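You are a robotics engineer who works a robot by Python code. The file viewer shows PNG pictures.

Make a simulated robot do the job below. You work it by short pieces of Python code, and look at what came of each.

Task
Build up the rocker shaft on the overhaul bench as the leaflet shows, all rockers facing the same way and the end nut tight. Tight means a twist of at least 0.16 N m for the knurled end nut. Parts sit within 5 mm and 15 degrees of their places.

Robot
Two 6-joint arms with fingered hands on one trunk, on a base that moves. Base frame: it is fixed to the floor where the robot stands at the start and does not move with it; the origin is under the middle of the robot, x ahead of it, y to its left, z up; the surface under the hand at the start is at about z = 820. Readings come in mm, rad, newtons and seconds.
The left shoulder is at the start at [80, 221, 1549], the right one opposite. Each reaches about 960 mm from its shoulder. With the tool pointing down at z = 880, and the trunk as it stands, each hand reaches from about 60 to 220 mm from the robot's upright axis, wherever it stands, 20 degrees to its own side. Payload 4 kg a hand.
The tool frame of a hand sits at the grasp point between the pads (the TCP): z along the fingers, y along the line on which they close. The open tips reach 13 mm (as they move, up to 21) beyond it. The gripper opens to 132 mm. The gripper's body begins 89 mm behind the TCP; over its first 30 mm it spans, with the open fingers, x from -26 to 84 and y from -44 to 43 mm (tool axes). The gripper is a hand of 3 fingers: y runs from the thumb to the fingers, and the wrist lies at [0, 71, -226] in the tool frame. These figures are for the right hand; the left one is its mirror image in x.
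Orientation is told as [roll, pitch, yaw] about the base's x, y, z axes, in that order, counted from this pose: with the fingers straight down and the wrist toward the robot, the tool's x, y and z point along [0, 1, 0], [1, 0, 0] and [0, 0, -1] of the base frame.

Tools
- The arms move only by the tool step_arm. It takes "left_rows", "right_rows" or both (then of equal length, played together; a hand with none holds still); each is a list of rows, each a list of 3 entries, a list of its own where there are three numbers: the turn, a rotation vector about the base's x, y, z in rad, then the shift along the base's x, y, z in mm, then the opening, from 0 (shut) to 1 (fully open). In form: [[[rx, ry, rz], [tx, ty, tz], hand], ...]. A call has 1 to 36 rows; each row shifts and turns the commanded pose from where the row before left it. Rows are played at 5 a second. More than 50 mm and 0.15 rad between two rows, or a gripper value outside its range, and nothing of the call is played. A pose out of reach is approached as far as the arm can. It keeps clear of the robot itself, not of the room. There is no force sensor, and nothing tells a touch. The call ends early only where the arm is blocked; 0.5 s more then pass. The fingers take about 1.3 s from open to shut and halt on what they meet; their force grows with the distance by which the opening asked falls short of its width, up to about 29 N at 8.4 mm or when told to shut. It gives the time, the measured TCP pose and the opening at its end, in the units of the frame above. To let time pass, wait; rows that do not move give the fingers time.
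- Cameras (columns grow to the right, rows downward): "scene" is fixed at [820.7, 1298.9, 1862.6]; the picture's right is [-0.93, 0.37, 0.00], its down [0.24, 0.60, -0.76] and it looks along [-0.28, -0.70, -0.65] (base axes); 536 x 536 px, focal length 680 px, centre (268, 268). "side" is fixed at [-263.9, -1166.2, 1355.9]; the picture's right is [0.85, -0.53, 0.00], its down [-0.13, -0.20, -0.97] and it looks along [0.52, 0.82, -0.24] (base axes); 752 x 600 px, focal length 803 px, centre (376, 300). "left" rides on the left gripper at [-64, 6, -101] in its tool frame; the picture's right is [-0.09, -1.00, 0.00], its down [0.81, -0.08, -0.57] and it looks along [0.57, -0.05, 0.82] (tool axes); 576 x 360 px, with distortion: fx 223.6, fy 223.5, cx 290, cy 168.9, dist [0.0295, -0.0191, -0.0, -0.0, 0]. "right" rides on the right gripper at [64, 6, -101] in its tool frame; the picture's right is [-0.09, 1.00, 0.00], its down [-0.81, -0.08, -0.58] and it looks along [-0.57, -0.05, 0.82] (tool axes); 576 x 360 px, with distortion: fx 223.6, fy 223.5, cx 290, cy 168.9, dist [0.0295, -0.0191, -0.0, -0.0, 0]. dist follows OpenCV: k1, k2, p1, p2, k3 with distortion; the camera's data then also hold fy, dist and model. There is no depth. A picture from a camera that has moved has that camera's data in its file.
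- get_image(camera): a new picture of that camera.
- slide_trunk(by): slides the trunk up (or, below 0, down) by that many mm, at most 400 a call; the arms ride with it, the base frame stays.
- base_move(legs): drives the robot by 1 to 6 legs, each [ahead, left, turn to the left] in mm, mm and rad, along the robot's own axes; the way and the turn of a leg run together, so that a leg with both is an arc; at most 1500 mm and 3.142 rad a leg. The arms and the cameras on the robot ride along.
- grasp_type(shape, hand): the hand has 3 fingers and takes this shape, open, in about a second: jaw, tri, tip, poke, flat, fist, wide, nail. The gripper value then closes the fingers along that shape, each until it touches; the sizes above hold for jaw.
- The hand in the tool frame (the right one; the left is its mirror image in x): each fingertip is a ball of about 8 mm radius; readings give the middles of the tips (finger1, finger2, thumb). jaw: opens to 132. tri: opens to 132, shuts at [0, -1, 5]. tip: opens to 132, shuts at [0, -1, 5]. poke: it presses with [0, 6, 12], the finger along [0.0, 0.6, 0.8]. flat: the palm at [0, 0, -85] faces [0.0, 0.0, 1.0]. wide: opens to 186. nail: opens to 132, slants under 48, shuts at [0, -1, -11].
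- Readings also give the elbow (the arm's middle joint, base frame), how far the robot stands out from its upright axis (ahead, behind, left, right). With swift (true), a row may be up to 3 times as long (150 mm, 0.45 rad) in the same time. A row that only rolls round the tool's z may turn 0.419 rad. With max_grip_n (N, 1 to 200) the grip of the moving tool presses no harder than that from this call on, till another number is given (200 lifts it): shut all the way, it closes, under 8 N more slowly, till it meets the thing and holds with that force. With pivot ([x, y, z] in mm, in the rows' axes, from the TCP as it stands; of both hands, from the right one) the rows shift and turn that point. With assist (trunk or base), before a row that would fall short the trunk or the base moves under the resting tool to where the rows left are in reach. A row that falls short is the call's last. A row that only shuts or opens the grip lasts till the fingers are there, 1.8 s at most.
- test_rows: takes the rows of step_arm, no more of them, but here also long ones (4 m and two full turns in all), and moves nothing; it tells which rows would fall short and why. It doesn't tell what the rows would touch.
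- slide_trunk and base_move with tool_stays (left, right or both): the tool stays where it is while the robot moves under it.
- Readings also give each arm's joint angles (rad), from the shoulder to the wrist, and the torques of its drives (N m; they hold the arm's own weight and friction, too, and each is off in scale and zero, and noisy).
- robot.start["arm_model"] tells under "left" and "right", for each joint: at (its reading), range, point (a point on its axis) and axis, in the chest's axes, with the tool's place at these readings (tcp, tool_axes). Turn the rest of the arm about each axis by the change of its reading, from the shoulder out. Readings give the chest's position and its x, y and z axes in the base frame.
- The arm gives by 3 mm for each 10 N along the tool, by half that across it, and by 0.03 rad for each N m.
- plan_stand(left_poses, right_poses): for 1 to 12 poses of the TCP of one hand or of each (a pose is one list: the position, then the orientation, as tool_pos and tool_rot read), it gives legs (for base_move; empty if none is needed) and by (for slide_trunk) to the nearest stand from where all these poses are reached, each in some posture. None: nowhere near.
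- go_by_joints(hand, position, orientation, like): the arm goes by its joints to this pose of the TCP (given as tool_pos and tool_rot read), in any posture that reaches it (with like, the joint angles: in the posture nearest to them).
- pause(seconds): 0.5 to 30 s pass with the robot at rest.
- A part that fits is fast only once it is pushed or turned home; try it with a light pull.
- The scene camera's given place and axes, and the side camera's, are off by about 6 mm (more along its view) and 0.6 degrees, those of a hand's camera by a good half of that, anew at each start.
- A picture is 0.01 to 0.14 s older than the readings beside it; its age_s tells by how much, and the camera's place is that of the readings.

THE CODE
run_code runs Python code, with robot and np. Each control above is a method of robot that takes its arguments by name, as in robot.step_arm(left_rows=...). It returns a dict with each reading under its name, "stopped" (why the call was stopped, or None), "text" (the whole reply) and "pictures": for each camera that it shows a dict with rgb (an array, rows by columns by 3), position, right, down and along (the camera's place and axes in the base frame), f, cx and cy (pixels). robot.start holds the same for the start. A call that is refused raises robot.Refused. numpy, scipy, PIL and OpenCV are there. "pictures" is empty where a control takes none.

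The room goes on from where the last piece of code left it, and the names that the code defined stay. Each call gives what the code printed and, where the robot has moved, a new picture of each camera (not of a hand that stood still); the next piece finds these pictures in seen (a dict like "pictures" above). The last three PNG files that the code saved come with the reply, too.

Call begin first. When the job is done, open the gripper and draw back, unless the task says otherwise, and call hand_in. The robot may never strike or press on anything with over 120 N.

Request:
begin()

```text
The code runs in /workdir/runs/start0.
time: 0.0
left_tool_pos: [483.2, 222.5, 985.5]
left_tool_rot: [-0.001, -0.505, -0.001]
left_opening: 132.0
left_shape: jaw
left_fingertips: [[-11.7, 74.2, 4.6], [12.0, 73.5, 4.6], [0.1, -75.1, 3.8]]
left_joint angles: [0.0, -0.068, 0.0, 1.887, 0.0, -2.011, 0.0]
left_joint torques: [-0.15, 6.17, -0.23, 7.71, 0.01, -0.06, -0.01]
left_elbow: [92.8, 219.6, 1171.1]
right_tool_pos: [589.3, 19.8, 986.1]
right_tool_rot: [0.0, 0.0, -0.001]
right_opening: 131.9
right_shape: jaw
right_fingertips: [[11.8, 73.9, 5.0], [-12.2, 74.0, 4.6], [0.4, -75.2, 3.9]]
right_joint angles: [-0.393, 0.806, 0.0, 0.569, 0.276, -2.018, 0.431]
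right_joint torques: [0.0, 20.07, -1.74, 8.12, 0.56, -0.55, -0.18]
right_elbow: [355.6, -107.3, 1316.4]
trunk travel left (down, up): [-802.0, 38.0]
robot x, y, heading: [0.9, 0.2, 0.001]
stands out: [725.0, 290.0, 294.0, 313.0]
chest position: [4.8, 1.7, 1549.0]
chest axes: [[1.0, 0.0, -0.0026], [0.0, 1.0, -0.0007], [0.0026, 0.0007, 1.0]]
at 0 s; pictures: scene, right, left, side
```

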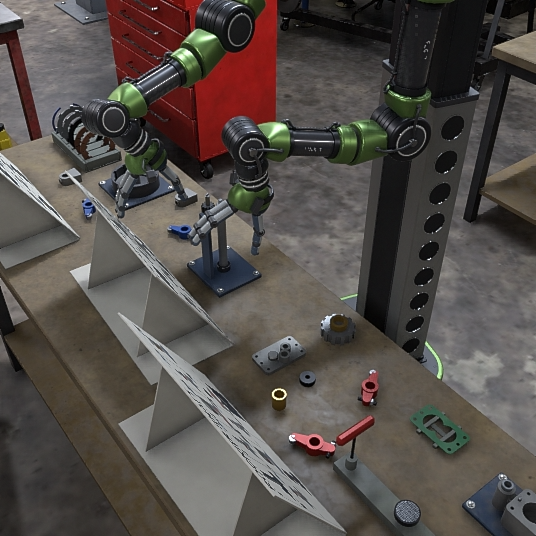

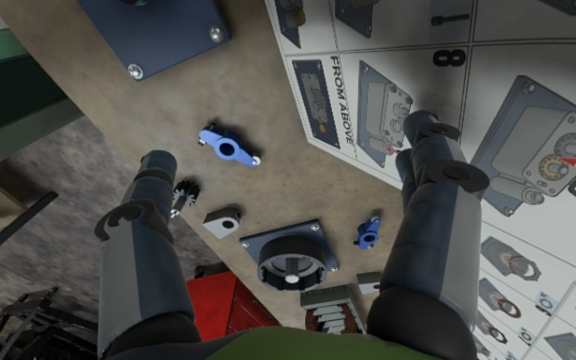

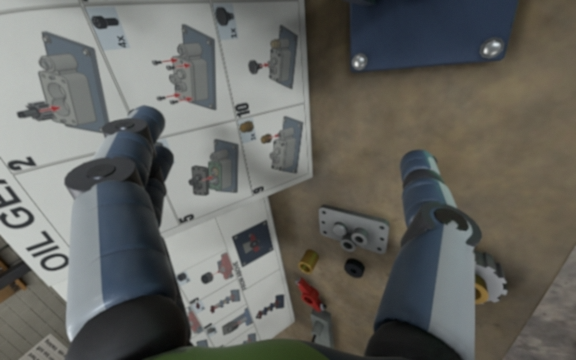

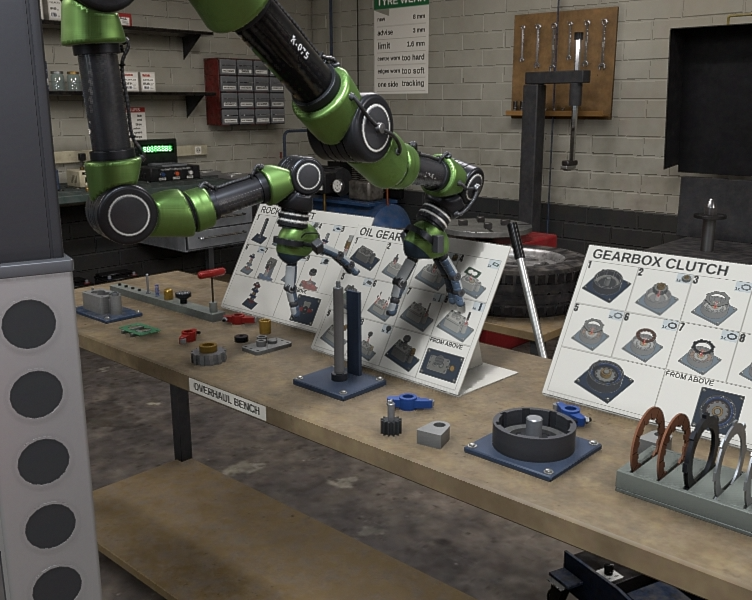

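```python
from PIL import Image
import cv2, json
print(robot.start.keys())
for k,v in robot.start.items():
    if k not in('pictures','text'): print(k, v)
for c,p in robot.start['pictures'].items():
    print(c,{k:v for k,v in p.items() if k!='rgb'})
def save(img,name,s=2,box=None):
    a=img['rgb'] if isinstance(img,dict) else img
    im=Image.fromarray(np.asarray(a).astype(np.uint8))
    if box: im=im.crop(box)
    im=im.resize((int(im.width*s),int(im.height*s)),Image.LANCZOS)
    im.save(name)
P=robot.start['pictures']
save(P['scene'],'a.png',2.5)
save(P['side'],'b.png',3,(60,180,460,460))
save(P['side'],'c.png',3,(350,200,752,540))
```

```text
dict_keys(['stopped', 'text', 'time', 'left_tool_pos', 'left_tool_rot', 'left_opening', 'left_shape', 'left_fingertips', 'left_joint angles', 'left_joint torques', 'left_elbow', 'right_tool_pos', 'right_tool_rot', 'right_opening', 'right_shape', 'right_fingertips', 'right_joint angles', 'right_joint torques', 'right_elbow', 'trunk travel left (down, up)', 'robot x, y, heading', 'stands out', 'chest position', 'chest axes', 'pictures', 'arm_model'])
stopped None
time 0.0
left_tool_pos [483.2, 222.5, 985.5]
left_tool_rot [-0.001, -0.505, -0.001]
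left_opening 132.0
left_shape jaw
left_fingertips [[-11.7, 74.2, 4.6], [12.0, 73.5, 4.6], [0.1, -75.1, 3.8]]
left_joint angles [0.0, -0.068, 0.0, 1.887, 0.0, -2.011, 0.0]
left_joint torques [-0.15, 6.17, -0.23, 7.71, 0.01, -0.06, -0.01]
left_elbow [92.8, 219.6, 1171.1]
right_tool_pos [589.3, 19.8, 986.1]
right_tool_rot [0.0, 0.0, -0.001]
right_opening 131.9
right_shape jaw
right_fingertips [[11.8, 73.9, 5.0], [-12.2, 74.0, 4.6], [0.4, -75.2, 3.9]]
right_joint angles [-0.393, 0.806, 0.0, 0.569, 0.276, -2.018, 0.431]
right_joint torques [0.0, 20.07, -1.74, 8.12, 0.56, -0.55, -0.18]
right_elbow [355.6, -107.3, 1316.4]
trunk travel left (down, up) [-802.0, 38.0]
robot x, y, heading [0.9, 0.2, 0.001]
stands out [725.0, 290.0, 294.0, 313.0]
chest position [4.8, 1.7, 1549.0]
chest axes [[1.0, 0.0, -0.0026], [0.0, 1.0, -0.0007], [0.0026, 0.0007, 1.0]]
arm_model {'left': {'at': [0.0, -0.06824, 0.0, 1.88688, 0.0, -2.01062, 0.0], 'range': [[-1.8675, 1.8675], [-1.15192, 2.16421], [0.0, 0.0], [0.03491, 2.56563], [-2.86234, 2.86234], [-2.00713, 2.00713], [-3.00197, 3.00197]], 'point': [[75.7, 219.7, 104.1], [75.9, 219.8, 0.5], [68.6, 219.8, -111.8], [89.2, 220.0, -376.2], [204.7, 220.0, -385.8], [430.0, 220.0, -328.2], [416.8, 220.0, -396.9]], 'axis': [[-0.0026, -0.0007, 1.0], [0.0, -1.0, -0.0007], [0.0, 0.0, 0.0], [0.0, -1.0, -0.0007], [-0.9688, 0.0002, -0.2479], [0.0, -1.0, -0.0007], [0.1882, -0.0007, 0.9821]], 'slides': [False, False, False, False, False, False, False], 'tcp': [478.1, 220.2, -559.6], 'tool_axes': [[0.0, 1.0, 0.0007], [0.8733, -0.0004, 0.4871], [0.4871, 0.0007, -0.8733]]}, 'right': {'at': [-0.39357, 0.80669, 0.0, 0.5688, 0.27629, -2.01812, 0.43022], 'range': [[-1.8675, 1.8675], [-1.15192, 2.16421], [0.0, 0.0], [0.03491, 2.56563], [-2.86234, 2.86234], [-2.00713, 2.00713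], [-3.00197, 3.00197]], 'point': [[75.7, -222.0, 103.8], [75.9, -221.9, 0.2], [151.2, -190.7, -77.4], [350.9, -107.9, -231.1], [443.4, -69.5, -289.3], [654.2, 18.0, -333.8], [609.4, 18.0, -387.6]], 'axis': [[0.0026, 0.0007, -1.0], [0.3834, -0.9236, 0.0004], [0.0, 0.0, 0.0], [0.3834, -0.9236, 0.0004], [0.9065, 0.3763, -0.1915], [0.3207, -0.9087, -0.2674], [-0.6397, 0.0004, -0.7686]], 'slides': [False, False, False, False, False, False, False], 'tcp': [584.4, 18.1, -559.7], 'tool_axes': [[-0.0001, 1.0, 0.0006], [1.0, 0.0001, 0.004], [0.004, 0.0006, -1.0]]}}
scene {'position': array([ 820.7, 1298.9, 1862.6]), 'right': array([-0.9282,  0.3721,  0.    ]), 'down': array([ 0.2421,  0.6038, -0.7595]), 'along': array([-0.2826, -0.705 , -0.6505]), 'f': 680.4, 'cx': 268.0, 'cy': 268.0, 'age_s': 0.08}
right {'position': array([ 596.1,   85.4, 1087.6]), 'right': array([ 0.9957, -0.0924, -0.0012]), 'down': array([-0.0749, -0.8149,  0.5747]), 'along': array([-0.0541, -0.5722, -0.8183]), 'f': 223.6, 'cx': 290.0, 'cy': 168.9, 'fy': 223.5, 'dist': array([ 0.0295, -0.0191, -0.    , -0.    ,  0.    ]), 'model': 'radial', 'age_s': 0.044}
left {'position': array([ 438.9,  157.8, 1078.5]), 'right': array([-0.8727, -0.0941, -0.4791]), 'down': array([-0.3435,  0.8158,  0.4652]), 'along': array([ 0.3471,  0.5706, -0.7443]), 'f': 223.6, 'cx': 290.0, 'cy': 168.9, 'fy': 223.5, 'dist': array([ 0.0295, -0.0191, -0.    , -0.    ,  0.    ]), 'model': 'radial', 'age_s': 0.041}
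side {'position': array([ -263.9, -1166.2,  1355.9]), 'right': array([ 0.8458, -0.5335,  0.    ]), 'down': array([-0.1264, -0.2004, -0.9715]), 'along': array([ 0.5183,  0.8217, -0.237 ]), 'f': 803.3, 'cx': 376.0, 'cy': 300.0, 'age_s': 0.106}
at 0 s; pictures: a.png, b.png, c.png
```

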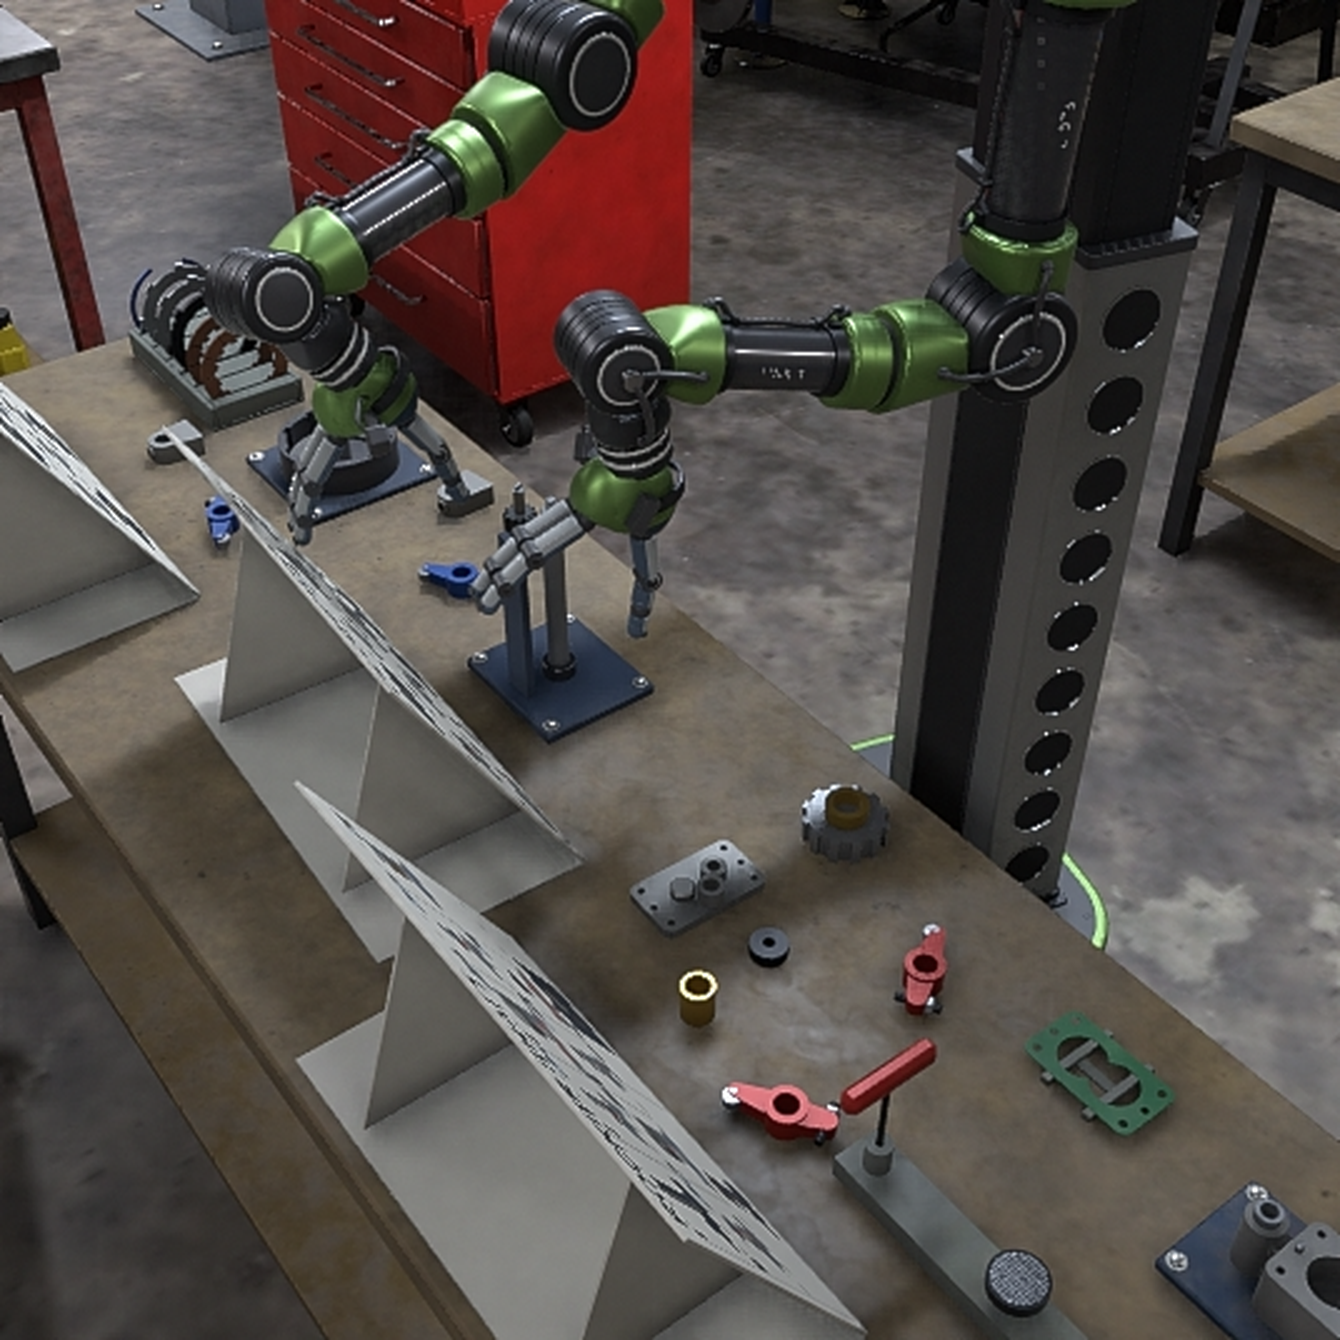

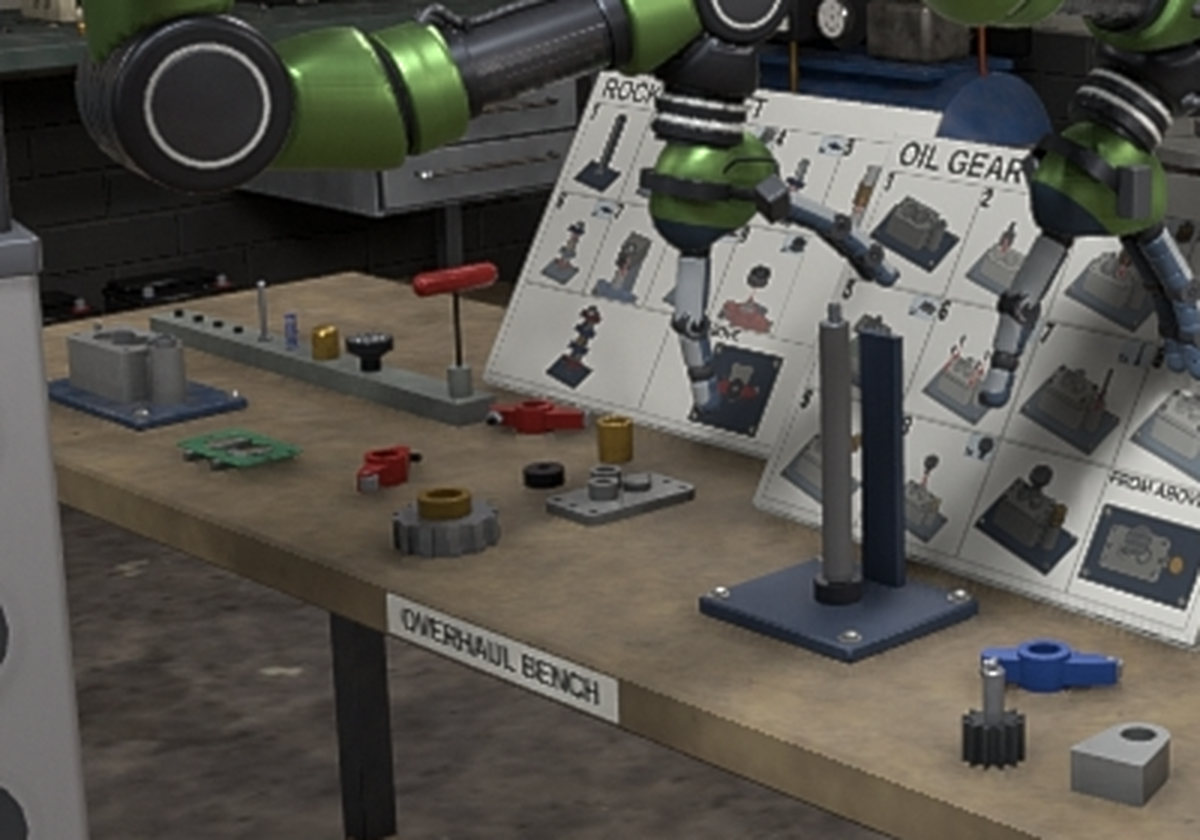

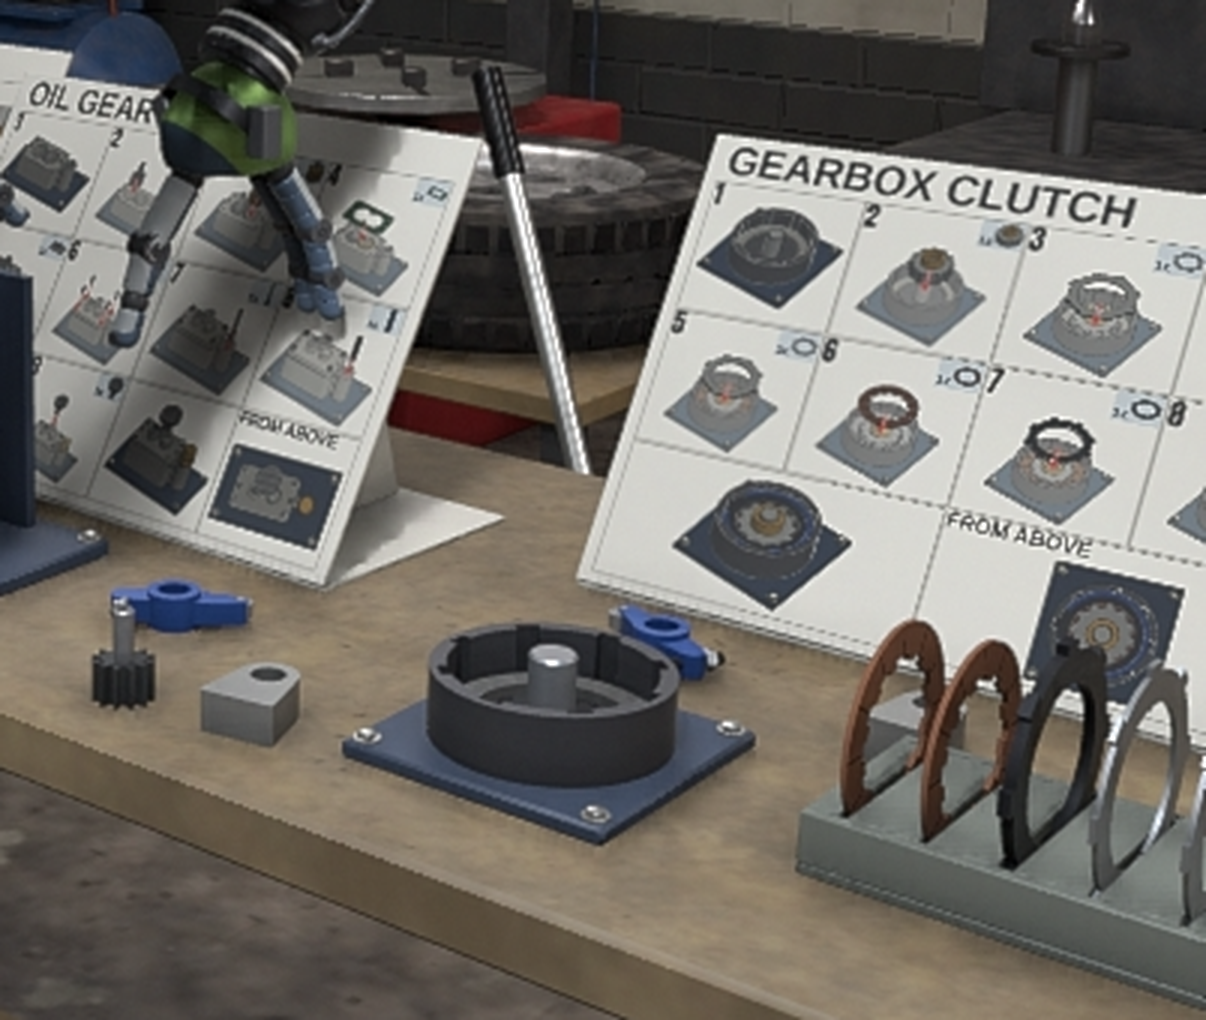

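```python
from scipy.spatial.transform import Rotation as Rot
R0=np.array([[0,1,0],[1,0,0],[0,0,-1]],float).T  # columns: tool axes in base
def rpy2R(r): return Rot.from_euler('xyz',r).as_matrix()@R0
def R2rpy(R): return Rot.from_matrix(R@R0.T).as_euler('xyz')
def ray(p,u,v):
    if 'dist' in p:
        K=np.array([[p['f'],0,p['cx']],[0,p.get('fy',p['f']),p['cy']],[0,0,1]])
        x,y=cv2.undistortPoints(np.array([[[u,v]]],float),K,np.array(p['dist'],float))[0,0]
    else: x=(u-p['cx'])/p['f']; y=(v-p['cy'])/p['f']
    d=np.array(p['along'])+x*np.array(p['right'])+y*np.array(p['down'])
    return np.array(p['position'],float), d/np.linalg.norm(d)
def onz(p,u,v,z):
    o,d=ray(p,u,v); return o+d*(z-o[2])/d[2]
def proj(p,X):
    X=np.atleast_2d(np.array(X,float))-np.array(p['position'])
    z=X@np.array(p['along']); x=X@np.array(p['right'])/z; y=X@np.array(p['down'])/z
    if 'dist' in p:
        k=p['dist']; r2=x*x+y*y; s=1+k[0]*r2+k[1]*r2*r2; x=x*s;y=y*s
    return np.squeeze(np.c_[p['f']*x+p['cx'],p.get('fy',p['f'])*y+p['cy']])
def tri(obs):
    A=np.zeros((3,3));b=np.zeros(3)
    for p,u,v in obs:
        o,d=ray(p,u,v);M=np.eye(3)-np.outer(d,d);A+=M;b+=M@o
    X=np.linalg.solve(A,b)
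    return X,[float(np.linalg.norm(np.cross(X-ray(p,u,v)[0],ray(p,u,v)[1]))) for p,u,v in obs]
np.set_printoptions(precision=2,suppress=True,linewidth=150)
S=P['scene'];D=P['side']
print(rpy2R([0,-0.505,0]))
print('shaft base',tri([(S,559/2.5,668/2.5),(D,60+838/3,180+595/3)]))
print('shaft top',tri([(S,552/2.5,498/2.5),(D,60+835/3,180+305/3)]))
print('nut',tri([(S,769/2.5,942/2.5),(D,60+543/3,180+468/3)]))
print('spacer top',tri([(S,698/2.5,985/2.5),(D,60+615/3,180+421/3)]))
print('red1',tri([(S,787/2.5,1103/2.5),(D,60+537/3,180+405/3)]))
print('red2',tri([(S,925/2.5,963/2.5),(D,60+392/3,180+451/3)]))
print('blue1',tri([(S,461/2.5,572/2.5),(D,60+1047/3,180+650/3)]))
print('blue2',tri([(S,219/2.5,508/2.5),(D,350+660/3,200+625/3)]))
print('leaf TL',tri([(S,687/2.5,1240/2.5),(D,60+600/3,180+72/3)]))
print('leaf BL',tri([(S,865/2.5,1333/2.5),(D,60+485/3,180+383/3)]))
for n,(u,v) in dict(ped1=(467,490),ped2=(170,440),edge1=(440,410),edge2=(1340,1145),gear=(518,510),oilleafBL=(583,862),oilBR=(200,600)).items():
    print(n,onz(S,u/2.5,v/2.5,830))
```

```text
[[ 0.    0.88  0.48]
 [ 1.    0.    0.  ]
 [ 0.    0.48 -0.88]]
shaft base (array([470.58, 138.88, 832.06]), [3.1072666370637507, 3.1072666370637836])
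shaft top (array([ 470.11,  140.31, 1025.65]), [4.480491053626948, 4.480491053627077])
nut (array([424.97, 515.88, 833.25]), [1.616608397056087, 1.616608397056185])
spacer top (array([500.03, 548.26, 852.47]), [2.649176191835756, 2.649176191835791])
red1 (array([480.02, 662.55, 843.2 ]), [3.616902011008273, 3.616902011008554])
red2 (array([328.71, 587.82, 844.63]), [3.1498261782315824, 3.149826178231644])
blue1 (array([516.4 , -32.18, 837.88]), [5.251362295773983, 5.2513622957739585])
blue2 (array([ 718.6 , -233.21,  838.48]), [5.268160337917074, 5.2681603379172826])
leaf TL (array([ 642.3 ,  871.59, 1088.97]), [1.9221841808337221, 1.9221841808336522])
leaf BL (array([500.14, 829.25, 823.71]), [2.9725963745632065, 2.9725963745631043])
ped1 [ 463.09 -174.12  830.  ]
ped2 [ 740.6  -390.08  830.  ]
edge1 [ 445.66 -338.86  830.  ]
edge2 [125.67 832.24 830.  ]
gear [ 424.06 -118.85  830.  ]
oilleafBL [529.25 379.   830.  ]
oilBR [760.51 -89.58 830.  ]
at 0 s; pictures: none, as the robot has not moved
```

```python
AM=robot.start['arm_model']
ST=dict(robot.start)
def upd(r):
    for k,v in r.items():
        if k not in('pictures','text'): ST[k]=v
    return r
IDX=[0,1,3,4,5,6]
def fk(h,q,full=False):
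    m=AM[h]; R=np.eye(3); t=np.zeros(3); pts=[];axs=[]
    for i in range(7):
        a=np.array(m['axis'][i]);p=np.array(m['point'][i])
        pts.append(R@p+t)
        if np.linalg.norm(a)<.5: axs.append(a);continue
        a=a/np.linalg.norm(a); axs.append(R@a)
        Ri=Rot.from_rotvec(a*(q[i]-m['at'][i])).as_matrix()
        t=R@(p-Ri@p)+t; R=R@Ri
    T=np.array(m['tool_axes']).T
    u,s,vt=np.linalg.svd(T);T=u@vt
    if full: return R@np.array(m['tcp'])+t,R@T,np.array(pts),np.array(axs)
    return R@np.array(m['tcp'])+t,R@T
def chest():
    return np.array(ST['chest position'],float),np.array(ST['chest axes'],float).T
def ik(h,pos,R,q0,ch=None,it=60):
    cp,cR=ch if ch is not None else chest()
    p=cR.T@(np.array(pos,float)-cp);Rt=cR.T@R
    q=np.array(q0,float);rg=np.array(AM[h]['range'])
    for k in range(it):
        t,Rc,pts,axs=fk(h,q,True)
        e=np.r_[(p-t)/300,Rot.from_matrix(Rt@Rc.T).as_rotvec()]
        if np.linalg.norm(e)<2e-4:break
        J=np.array([np.r_[np.cross(axs[i],t-pts[i])/300,axs[i]] for i in IDX]).T
        dq=J.T@np.linalg.solve(J@J.T+1e-4*np.eye(6),e)
        dq*=min(1,0.4/np.abs(dq).max())
        q[IDX]+=dq; q=np.clip(q,rg[:,0],rg[:,1])
    t,Rc=fk(h,q)
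    err=np.linalg.norm(np.r_[(p-t)/300,Rot.from_matrix(Rt@Rc.T).as_rotvec()])
    return q,err
def margin(h,q):
    rg=np.array(AM[h]['range']);return min(min(q[i]-rg[i,0],rg[i,1]-q[i]) for i in IDX)
rng=np.random.default_rng(0)
def ikall(h,pos,R,ch=None,n=12):
    rg=np.array(AM[h]['range']);out=[]
    for k in range(n):
        q0=rng.uniform(rg[:,0],rg[:,1])*0.8
        q,e=ik(h,pos,R,q0,ch)
        if e<2e-3 and not any(np.abs(q-o).max()<.05 for o in out): out.append(q)
    return out
def pose(h): return np.array(ST[h+'_tool_pos'],float),rpy2R(ST[h+'_tool_rot'])
def joints(h): return np.array(ST[h+'_joint angles'],float)
for h in('left','right'):
    t,R=fk(h,joints(h));cp,cR=chest();print(cR@t+cp,R2rpy(cR@R))
CAM={'left':(np.array([-64,6,-101.]),),'right':(np.array([64,6,-101.]),)}
for h in('left','right'):
    t,R=pose(h);p=P[h]
    CAM[h]=(R.T@(p['position']-t),R.T@np.array([p['right'],p['down'],p['along']]).T)
    print(h,CAM[h])
# camera pose that looks at leaflet
def toolfromcam(h,cpos,along,right):
    along=np.array(along,float);along/=np.linalg.norm(along)
    right=np.array(right,float);right-=along*(right@along);right/=np.linalg.norm(right)
    C=np.array([right,np.cross(along,right),along]).T
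    R=C@CAM[h][1].T
    return np.array(cpos)-R@CAM[h][0],R
bx=np.array([0.9645,0.264,0]);by=np.array([-0.264,0.9645,0])
nrm=bx*0.88+np.array([0,0,-0.48])
ctr=np.array([571,850,956.])-by*215
print(ctr)
for roll in range(0,360,30):
    right=Rot.from_rotvec(nrm/np.linalg.norm(nrm)*np.radians(roll)).apply(-by)
    t,R=toolfromcam('left',ctr-nrm*260,nrm,right)
    print(roll,t,R2rpy(R),[(q,round(margin('left',q),2)) for q in ikall('left',t,R,n=6)])
```

```text
[481.51 221.51 988.13] [ 0.   -0.51 -0.  ]
[587.63  18.87 987.42] [-0. -0. -0.]
left (array([ -64.85,    6.28, -102.73]), array([[-0.09,  0.81,  0.57],
       [-1.  , -0.08, -0.06],
       [-0.  , -0.57,  0.82]]))
right (array([  65.61,    6.73, -101.5 ]), array([[-0.09, -0.81, -0.57],
       [ 1.  , -0.07, -0.05],
       [ 0.  , -0.57,  0.82]]))
[627.76 642.63 956.  ]
0 [ 512.56  611.3  1027.61] [-1.68 -0.09  1.85] [(array([ 1.11,  0.35,  0.  ,  0.71, -1.53,  1.55,  2.48]), np.float64(0.45))]
30 [ 513.01  608.44 1027.03] [-1.62 -0.55  1.58] [(array([ 1.14,  0.47,  0.  ,  0.67,  1.21, -1.62, -0.94]), np.float64(0.39)), (array([ 1.14,  0.47,  0.  ,  0.67, -1.93,  1.62,  2.2 ]), np.float64(0.39))]
60 [ 512.64  606.11 1025.26] [-1.33 -0.96  1.11] [(array([ 1.12,  0.49,  0.  ,  0.83, -2.3 ,  1.63,  2.  ]), np.float64(0.38)), (array([ 1.12,  0.49,  0.  ,  0.83,  0.84, -1.63, -1.14]), np.float64(0.38))]
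90 [ 511.57  604.92 1022.78] [-0.45 -1.12  0.09] [(array([ 1.05,  0.46,  0.  ,  1.06, -2.65,  1.6 ,  1.81]), np.float64(0.21)), (array([ 1.05,  0.46,  0.  ,  1.05,  0.49, -1.6 , -1.33]), np.float64(0.41))]
120 [ 510.06  605.2  1020.26] [ 0.24 -0.85 -0.75] [(array([ 0.95,  0.4 ,  0.  ,  1.28,  0.16, -1.52, -1.53]), np.float64(0.49))]
150 [ 508.54  606.87 1018.36] [ 0.44 -0.42 -1.13] [(array([ 0.83,  0.31,  0.  ,  1.47, -0.17, -1.34, -1.72]), np.float64(0.67))]
180 [ 507.39  609.49 1017.61] [ 0.46  0.04 -1.39] [(array([ 0.71,  0.19,  0.  ,  1.58, -0.49, -1.06, -1.85]), np.float64(0.95)), (array([0.71, 0.19, 0.  , 1.58, 2.65, 1.06, 1.29]), np.float64(0.21))]
210 [ 506.94  612.34 1018.19] [ 0.35  0.49 -1.67] [(array([0.62, 0.07, 0.  , 1.59, 2.25, 0.7 , 1.29]), np.float64(0.61))]
240 [ 507.3   614.68 1019.96] [ 0.02  0.87 -2.14] [(array([ 0.61, -0.01,  0.  ,  1.51, -1.73, -0.38, -1.38]), np.float64(1.05))]
270 [ 508.38  615.86 1022.44] [-0.74  1.01 -3.02] [(array([ 0.69, -0.03,  0.  ,  1.35, -0.02,  0.5 ,  2.78]), np.float64(0.22))]
300 [ 509.88  615.58 1024.97] [-1.37  0.77  2.51] [(array([ 0.85,  0.04,  0.  ,  1.13, -0.68,  0.93,  2.96]), np.float64(0.04)), (array([ 0.85,  0.04,  0.  ,  1.13,  2.46, -0.93, -0.18]), np.float64(0.4))]
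330 [ 511.41  613.91 1026.86] [-1.62  0.36  2.12] [(array([ 1.01,  0.18,  0.  ,  0.9 , -1.12,  1.32,  2.79]), np.float64(0.22)), (array([ 1.01,  0.18,  0.  ,  0.9 ,  2.03, -1.32, -0.36]), np.float64(0.68))]
at 0 s; pictures: none, as the robot has not moved
```

```python
GR={'left':1.0,'right':1.0}
def mkrows(p0,Ra,p1,Rb,g0,g1=None,step=35,rstep=0.12,n=None):
    d=np.array(p1,float)-p0; rv=Rot.from_matrix(Rb@Ra.T).as_rotvec()
    if n is None: n=max(1,int(np.ceil(max(np.linalg.norm(d)/step,np.linalg.norm(rv)/rstep))))
    g1=g0 if g1 is None else g1
    return [[(rv/n).tolist(),(d/n).tolist(),float(g0+(g1-g0)*(i+1)/n)] for i in range(n)]
def checkpath(h,wps,q=None,ch=None,start=None,verbose=True):
    p,R=pose(h) if start is None else start; q=joints(h) if q is None else q; mm=9;ok=True;mj=0
    for (p1,R1) in wps:
        rows=mkrows(p,R,p1,R1,0,step=20,rstep=0.07)
        for r in rows:
            p=p+np.array(r[1]);R=Rot.from_rotvec(r[0]).as_matrix()@R
            qn,e=ik(h,p,R,q,ch); mj=max(mj,np.abs(qn-q).max());q=qn
            mm=min(mm,margin(h,q))
            if e>0.01: ok=False
        if verbose: print('  wp',np.round(p),q,'err %.4f'%e,'margin %.2f'%margin(h,q))
    if verbose: print('  ok',ok,'min margin %.2f'%mm,'max jump %.2f'%mj)
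    return ok,mm,q
def play(h,rows,**kw):
    r=None
    for i in range(0,len(rows),36):
        r=upd(robot.step_arm(**{h+'_rows':rows[i:i+36]},**kw))
        GR[h]=rows[i:i+36][-1][2]
        if r['stopped']:
            print('STOPPED',r['stopped']);break
    return r
def move(h,wps,g=None,step=35,rstep=0.12,quiet=False,**kw):
    p,R=pose(h);rows=[];g0=GR[h] if g is None else g
    for w in wps:
        p1=np.array(w[0],float);R1=R if w[1] is None else w[1]
        rows+=mkrows(p,R,p1,R1,g0,step=step,rstep=rstep);p,R=p1,R1
    r=play(h,rows,**kw)
    pm,Rm=pose(h)
    if not quiet: print(h,'at',pm,'rot',np.round(ST[h+'_tool_rot'],3).tolist(),'err',pm-p,'aerr %.3f'%Rot.from_matrix(Rm@R.T).magnitude(),'open',ST[h+'_opening'],'t',ST['time'])
    return r
def img(c):
    r=robot.get_image(camera=c); upd(r); return r['pictures'][c]
right=Rot.from_rotvec(nrm/np.linalg.norm(nrm)*np.radians(90)).apply(-by)
t,R=toolfromcam('left',ctr-nrm*260,nrm,right)
p,Rl=pose('left')
wps=[(p+[0,30,50],rpy2R([0,-0.7,0])),(np.array([480,450,1060.]),rpy2R([-0.2,-0.95,0])),(t,R)]
ok,_,_=checkpath('left',wps)
if ok: r=move('left',wps); print(r['text'])
```

```text
wp [ 483.  252. 1036.] [ 0.1  -0.16  0.    2.08  0.   -1.92 -0.1 ] err 0.0000 margin 0.09
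  wp [ 480.  450. 1060.] [ 0.81  0.01  0.    1.88  0.29 -1.83 -0.87] err 0.0000 margin 0.18
  wp [ 512.  605. 1023.] [ 1.05  0.46  0.    1.05  0.49 -1.6  -1.33] err 0.0000 margin 0.41
  ok True min margin 0.03 max jump 0.13
left at [ 509.3  602.8 1023.7] rot [-0.458, -1.121, 0.095] err [-2.27 -2.12  0.92] aerr 0.002 open 132.0 t 4.0
time: 4.0
left_tool_pos: [509.3, 602.8, 1023.7]
left_tool_rot: [-0.458, -1.121, 0.095]
left_opening: 132.0
left_shape: jaw
left_fingertips: [[-11.7, 74.2, 4.6], [12.0, 73.5, 4.6], [0.1, -75.1, 3.8]]
left_joint angles: [1.049, 0.44, 0.0, 1.101, 0.494, -1.623, -1.319]
left_joint torques: [-0.24, 14.37, -0.24, 7.87, 0.59, -0.13, -0.01]
left_elbow: [177.8, 389.7, 1226.3]
right_tool_pos: [589.3, 20.1, 986.1]
right_tool_rot: [-0.002, 0.0, -0.001]
right_opening: 131.9
right_shape: jaw
right_fingertips: [[11.8, 73.9, 5.0], [-12.2, 74.0, 4.6], [0.4, -75.2, 3.9]]
right_joint angles: [-0.393, 0.808, 0.0, 0.567, 0.276, -2.019, 0.429]
right_joint torques: [0.15, 20.07, -1.85, 8.25, 0.53, -0.52, -0.18]
right_elbow: [353.2, -107.2, 1316.4]
left joints allow a turn about the tool's z of: [1.571, -1.047]
trunk travel left (down, up): [-802.0, 38.0]
robot x, y, heading: [0.9, 0.2, 0.001]
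stands out: [725.0, 290.0, 748.0, 312.0]
chest position: [4.1, 2.4, 1549.8]
chest axes: [[1.0, 0.0, -0.0026], [0.0, 1.0, -0.0017], [0.0026, 0.0017, 1.0]]
at 4 s; pictures: scene, left, side
```

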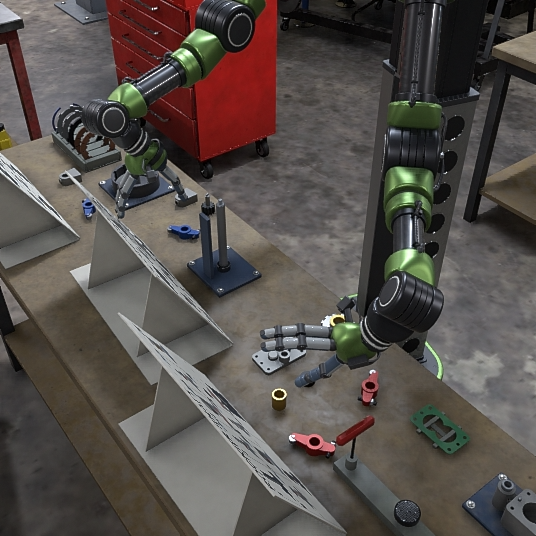

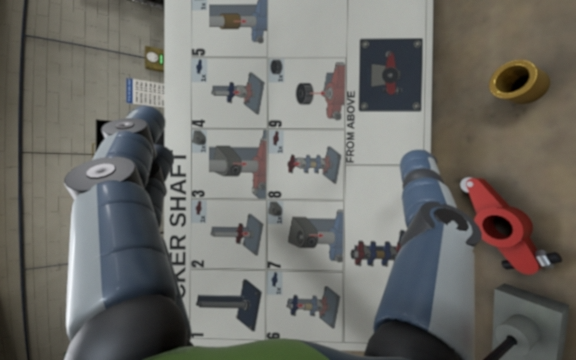

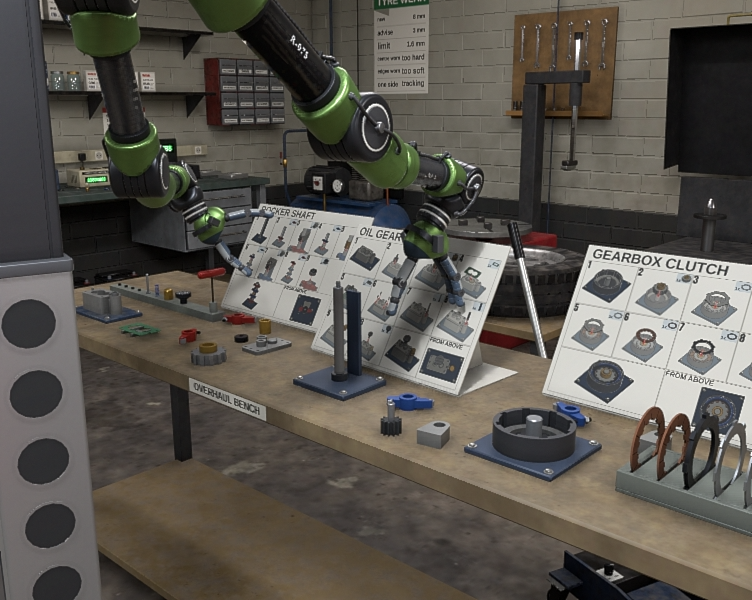

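```python
L1=seen['left']
save(np.rot90(L1['rgb'][:,150:450],-1),'a.png',4)
save(seen['side'],'b.png',7,(210,195,380,345))
print({k:v for k,v in L1.items() if k!='rgb'})
```

```text
{'position': array([ 407.7,  578.3, 1081.7]), 'right': array([-0.46, -0.13, -0.88]), 'down': array([-0.27,  0.96, -0.  ]), 'along': array([ 0.85,  0.23, -0.48]), 'f': 223.6, 'cx': 290.0, 'cy': 168.9, 'fy': 223.5, 'dist': array([ 0.03, -0.02, -0.  , -0.  ,  0.  ]), 'model': 'radial', 'age_s': 0.038}
at 4 s; pictures: a.png, b.png
```

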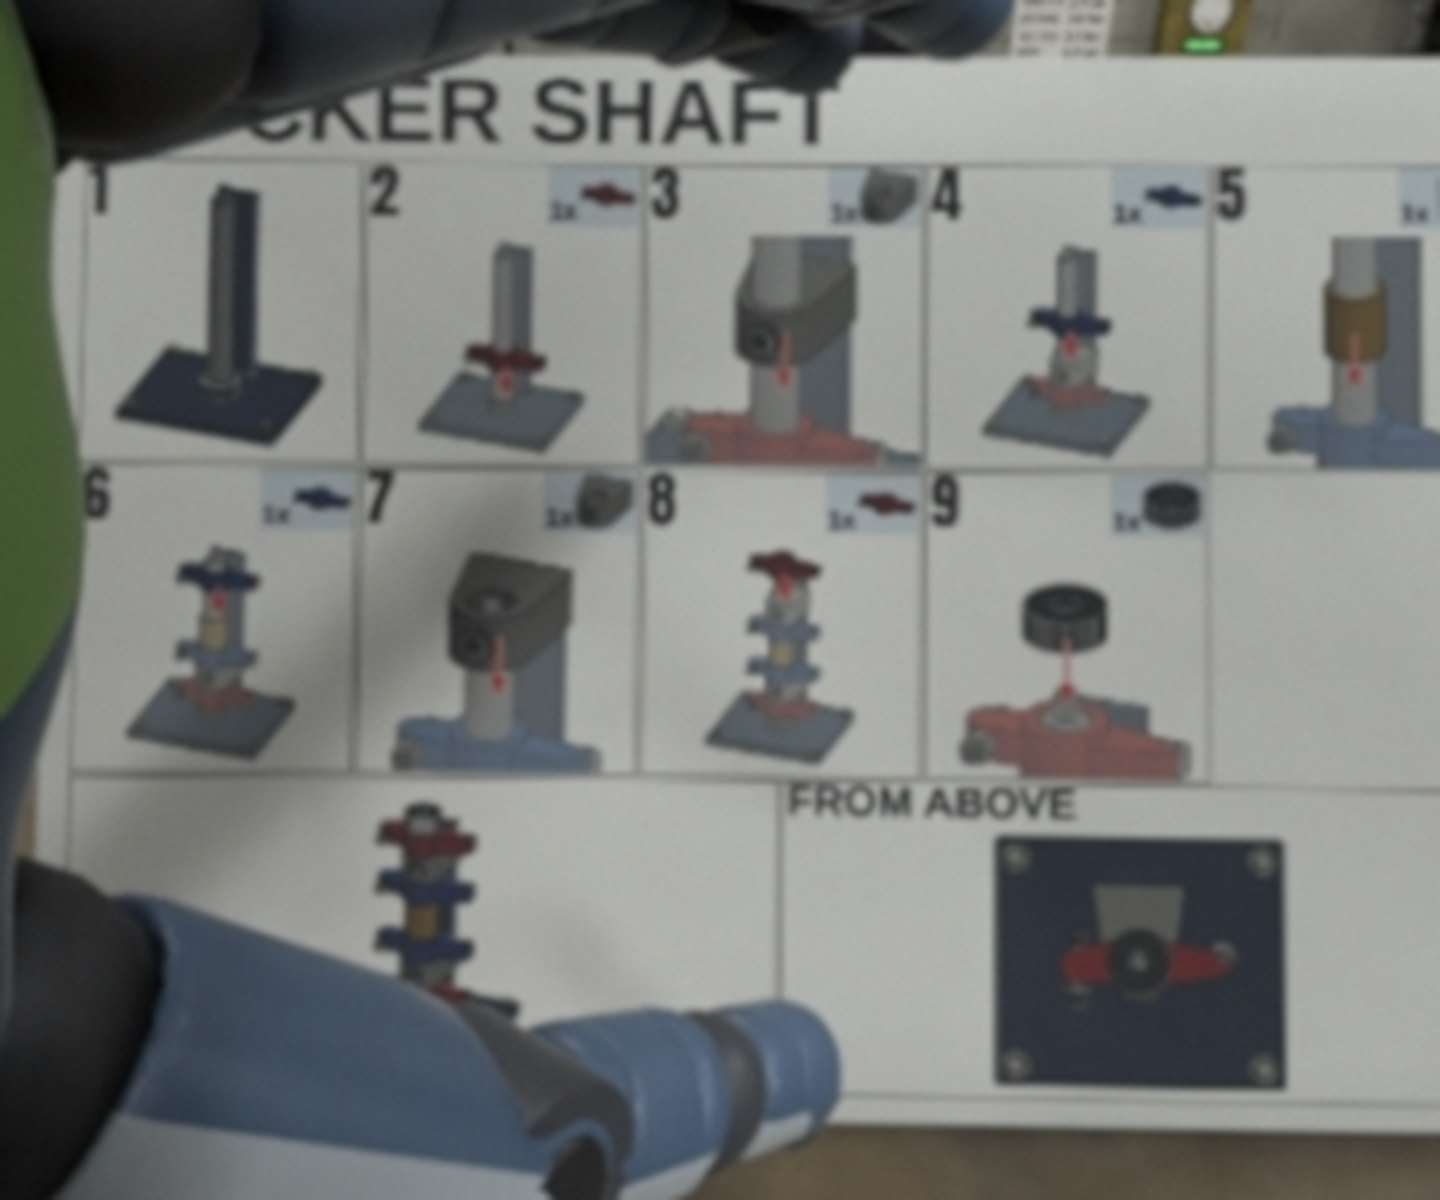

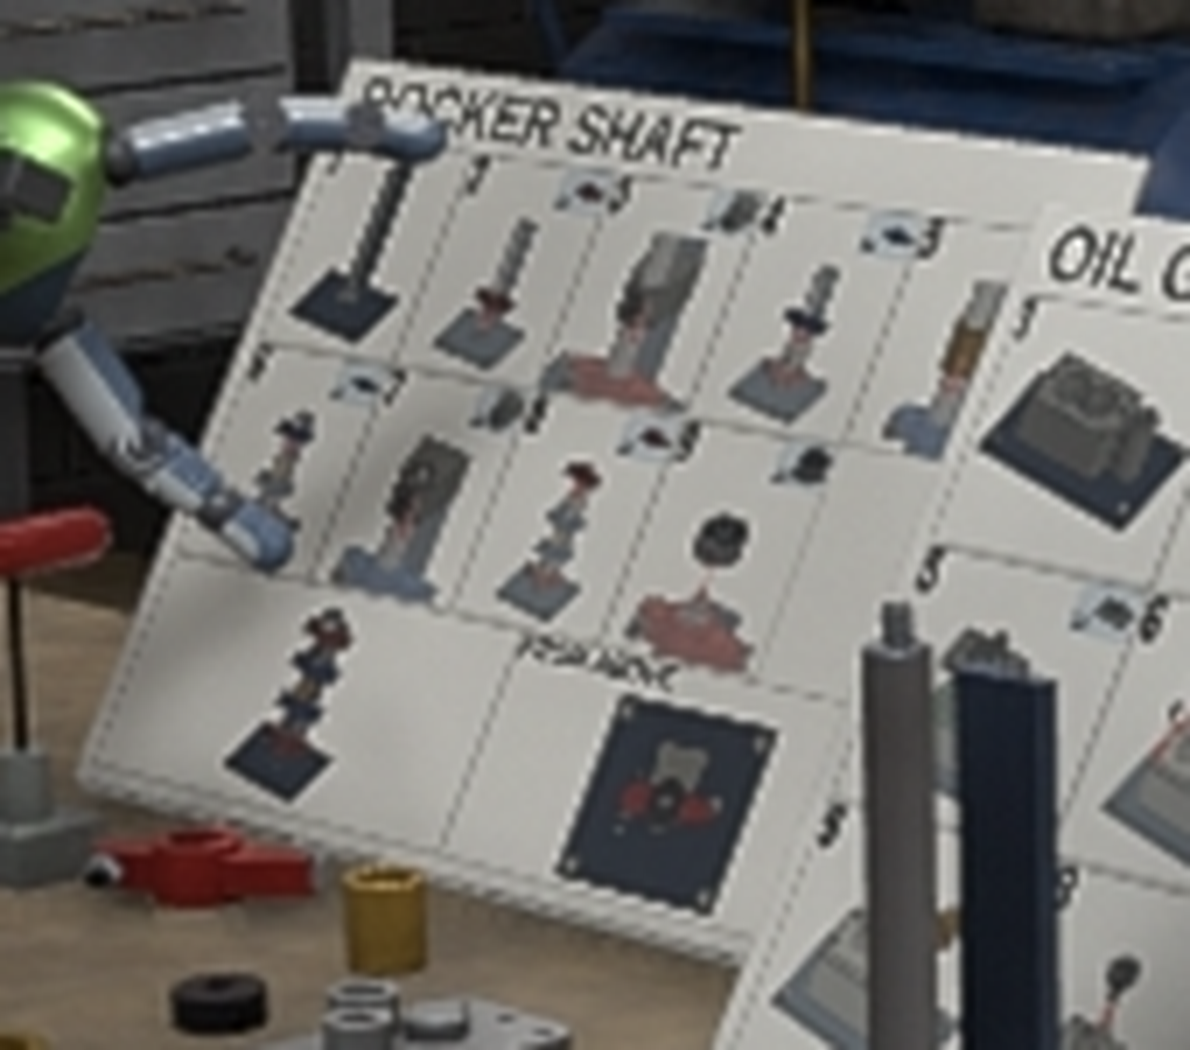

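```python
p,Rl=pose('left')
n_=nrm/np.linalg.norm(nrm)
def rect(p,s=3.0):
    # rectify on leaflet plane
    O=np.array([642.3,871.6,1089.]);ex=-by;ey=np.cross(n_,ex)
    W,H=int(470*s),int(320*s)
    uu,vv=np.meshgrid(np.arange(W)/s-5,np.arange(H)/s-5)
    X=O+uu[...,None]*ex+vv[...,None]*ey
    m=proj(p,X.reshape(-1,3)).reshape(H,W,2).astype(np.float32)
    return cv2.remap(p['rgb'],m[...,0],m[...,1],cv2.INTER_CUBIC)
move('left',[(p+bx*75+np.array([0,0,-10]),Rl)])
L2=img('left')
move('left',[(p+bx*75+by*110+np.array([0,0,0]),Rl)])
L3=img('left')
save(np.rot90(L2['rgb'][:,110:500],-1),'a.png',3.5)
save(np.rot90(L3['rgb'][:,110:500],-1),'b.png',3.5)
```

```text
left at [ 585.7  623.6 1013.8] rot [-0.458, -1.121, 0.096] err [4.06 1.   0.1 ] aerr 0.001 open 132.0 t 5.9
left at [ 572.4  655.5 1018.4] rot [-0.46, -1.12, 0.095] err [ 19.8  -73.19  -5.3 ] aerr 0.002 open 132.0 t 7.0
at 7 s; pictures: scene, left, side, a.png, b.png
```

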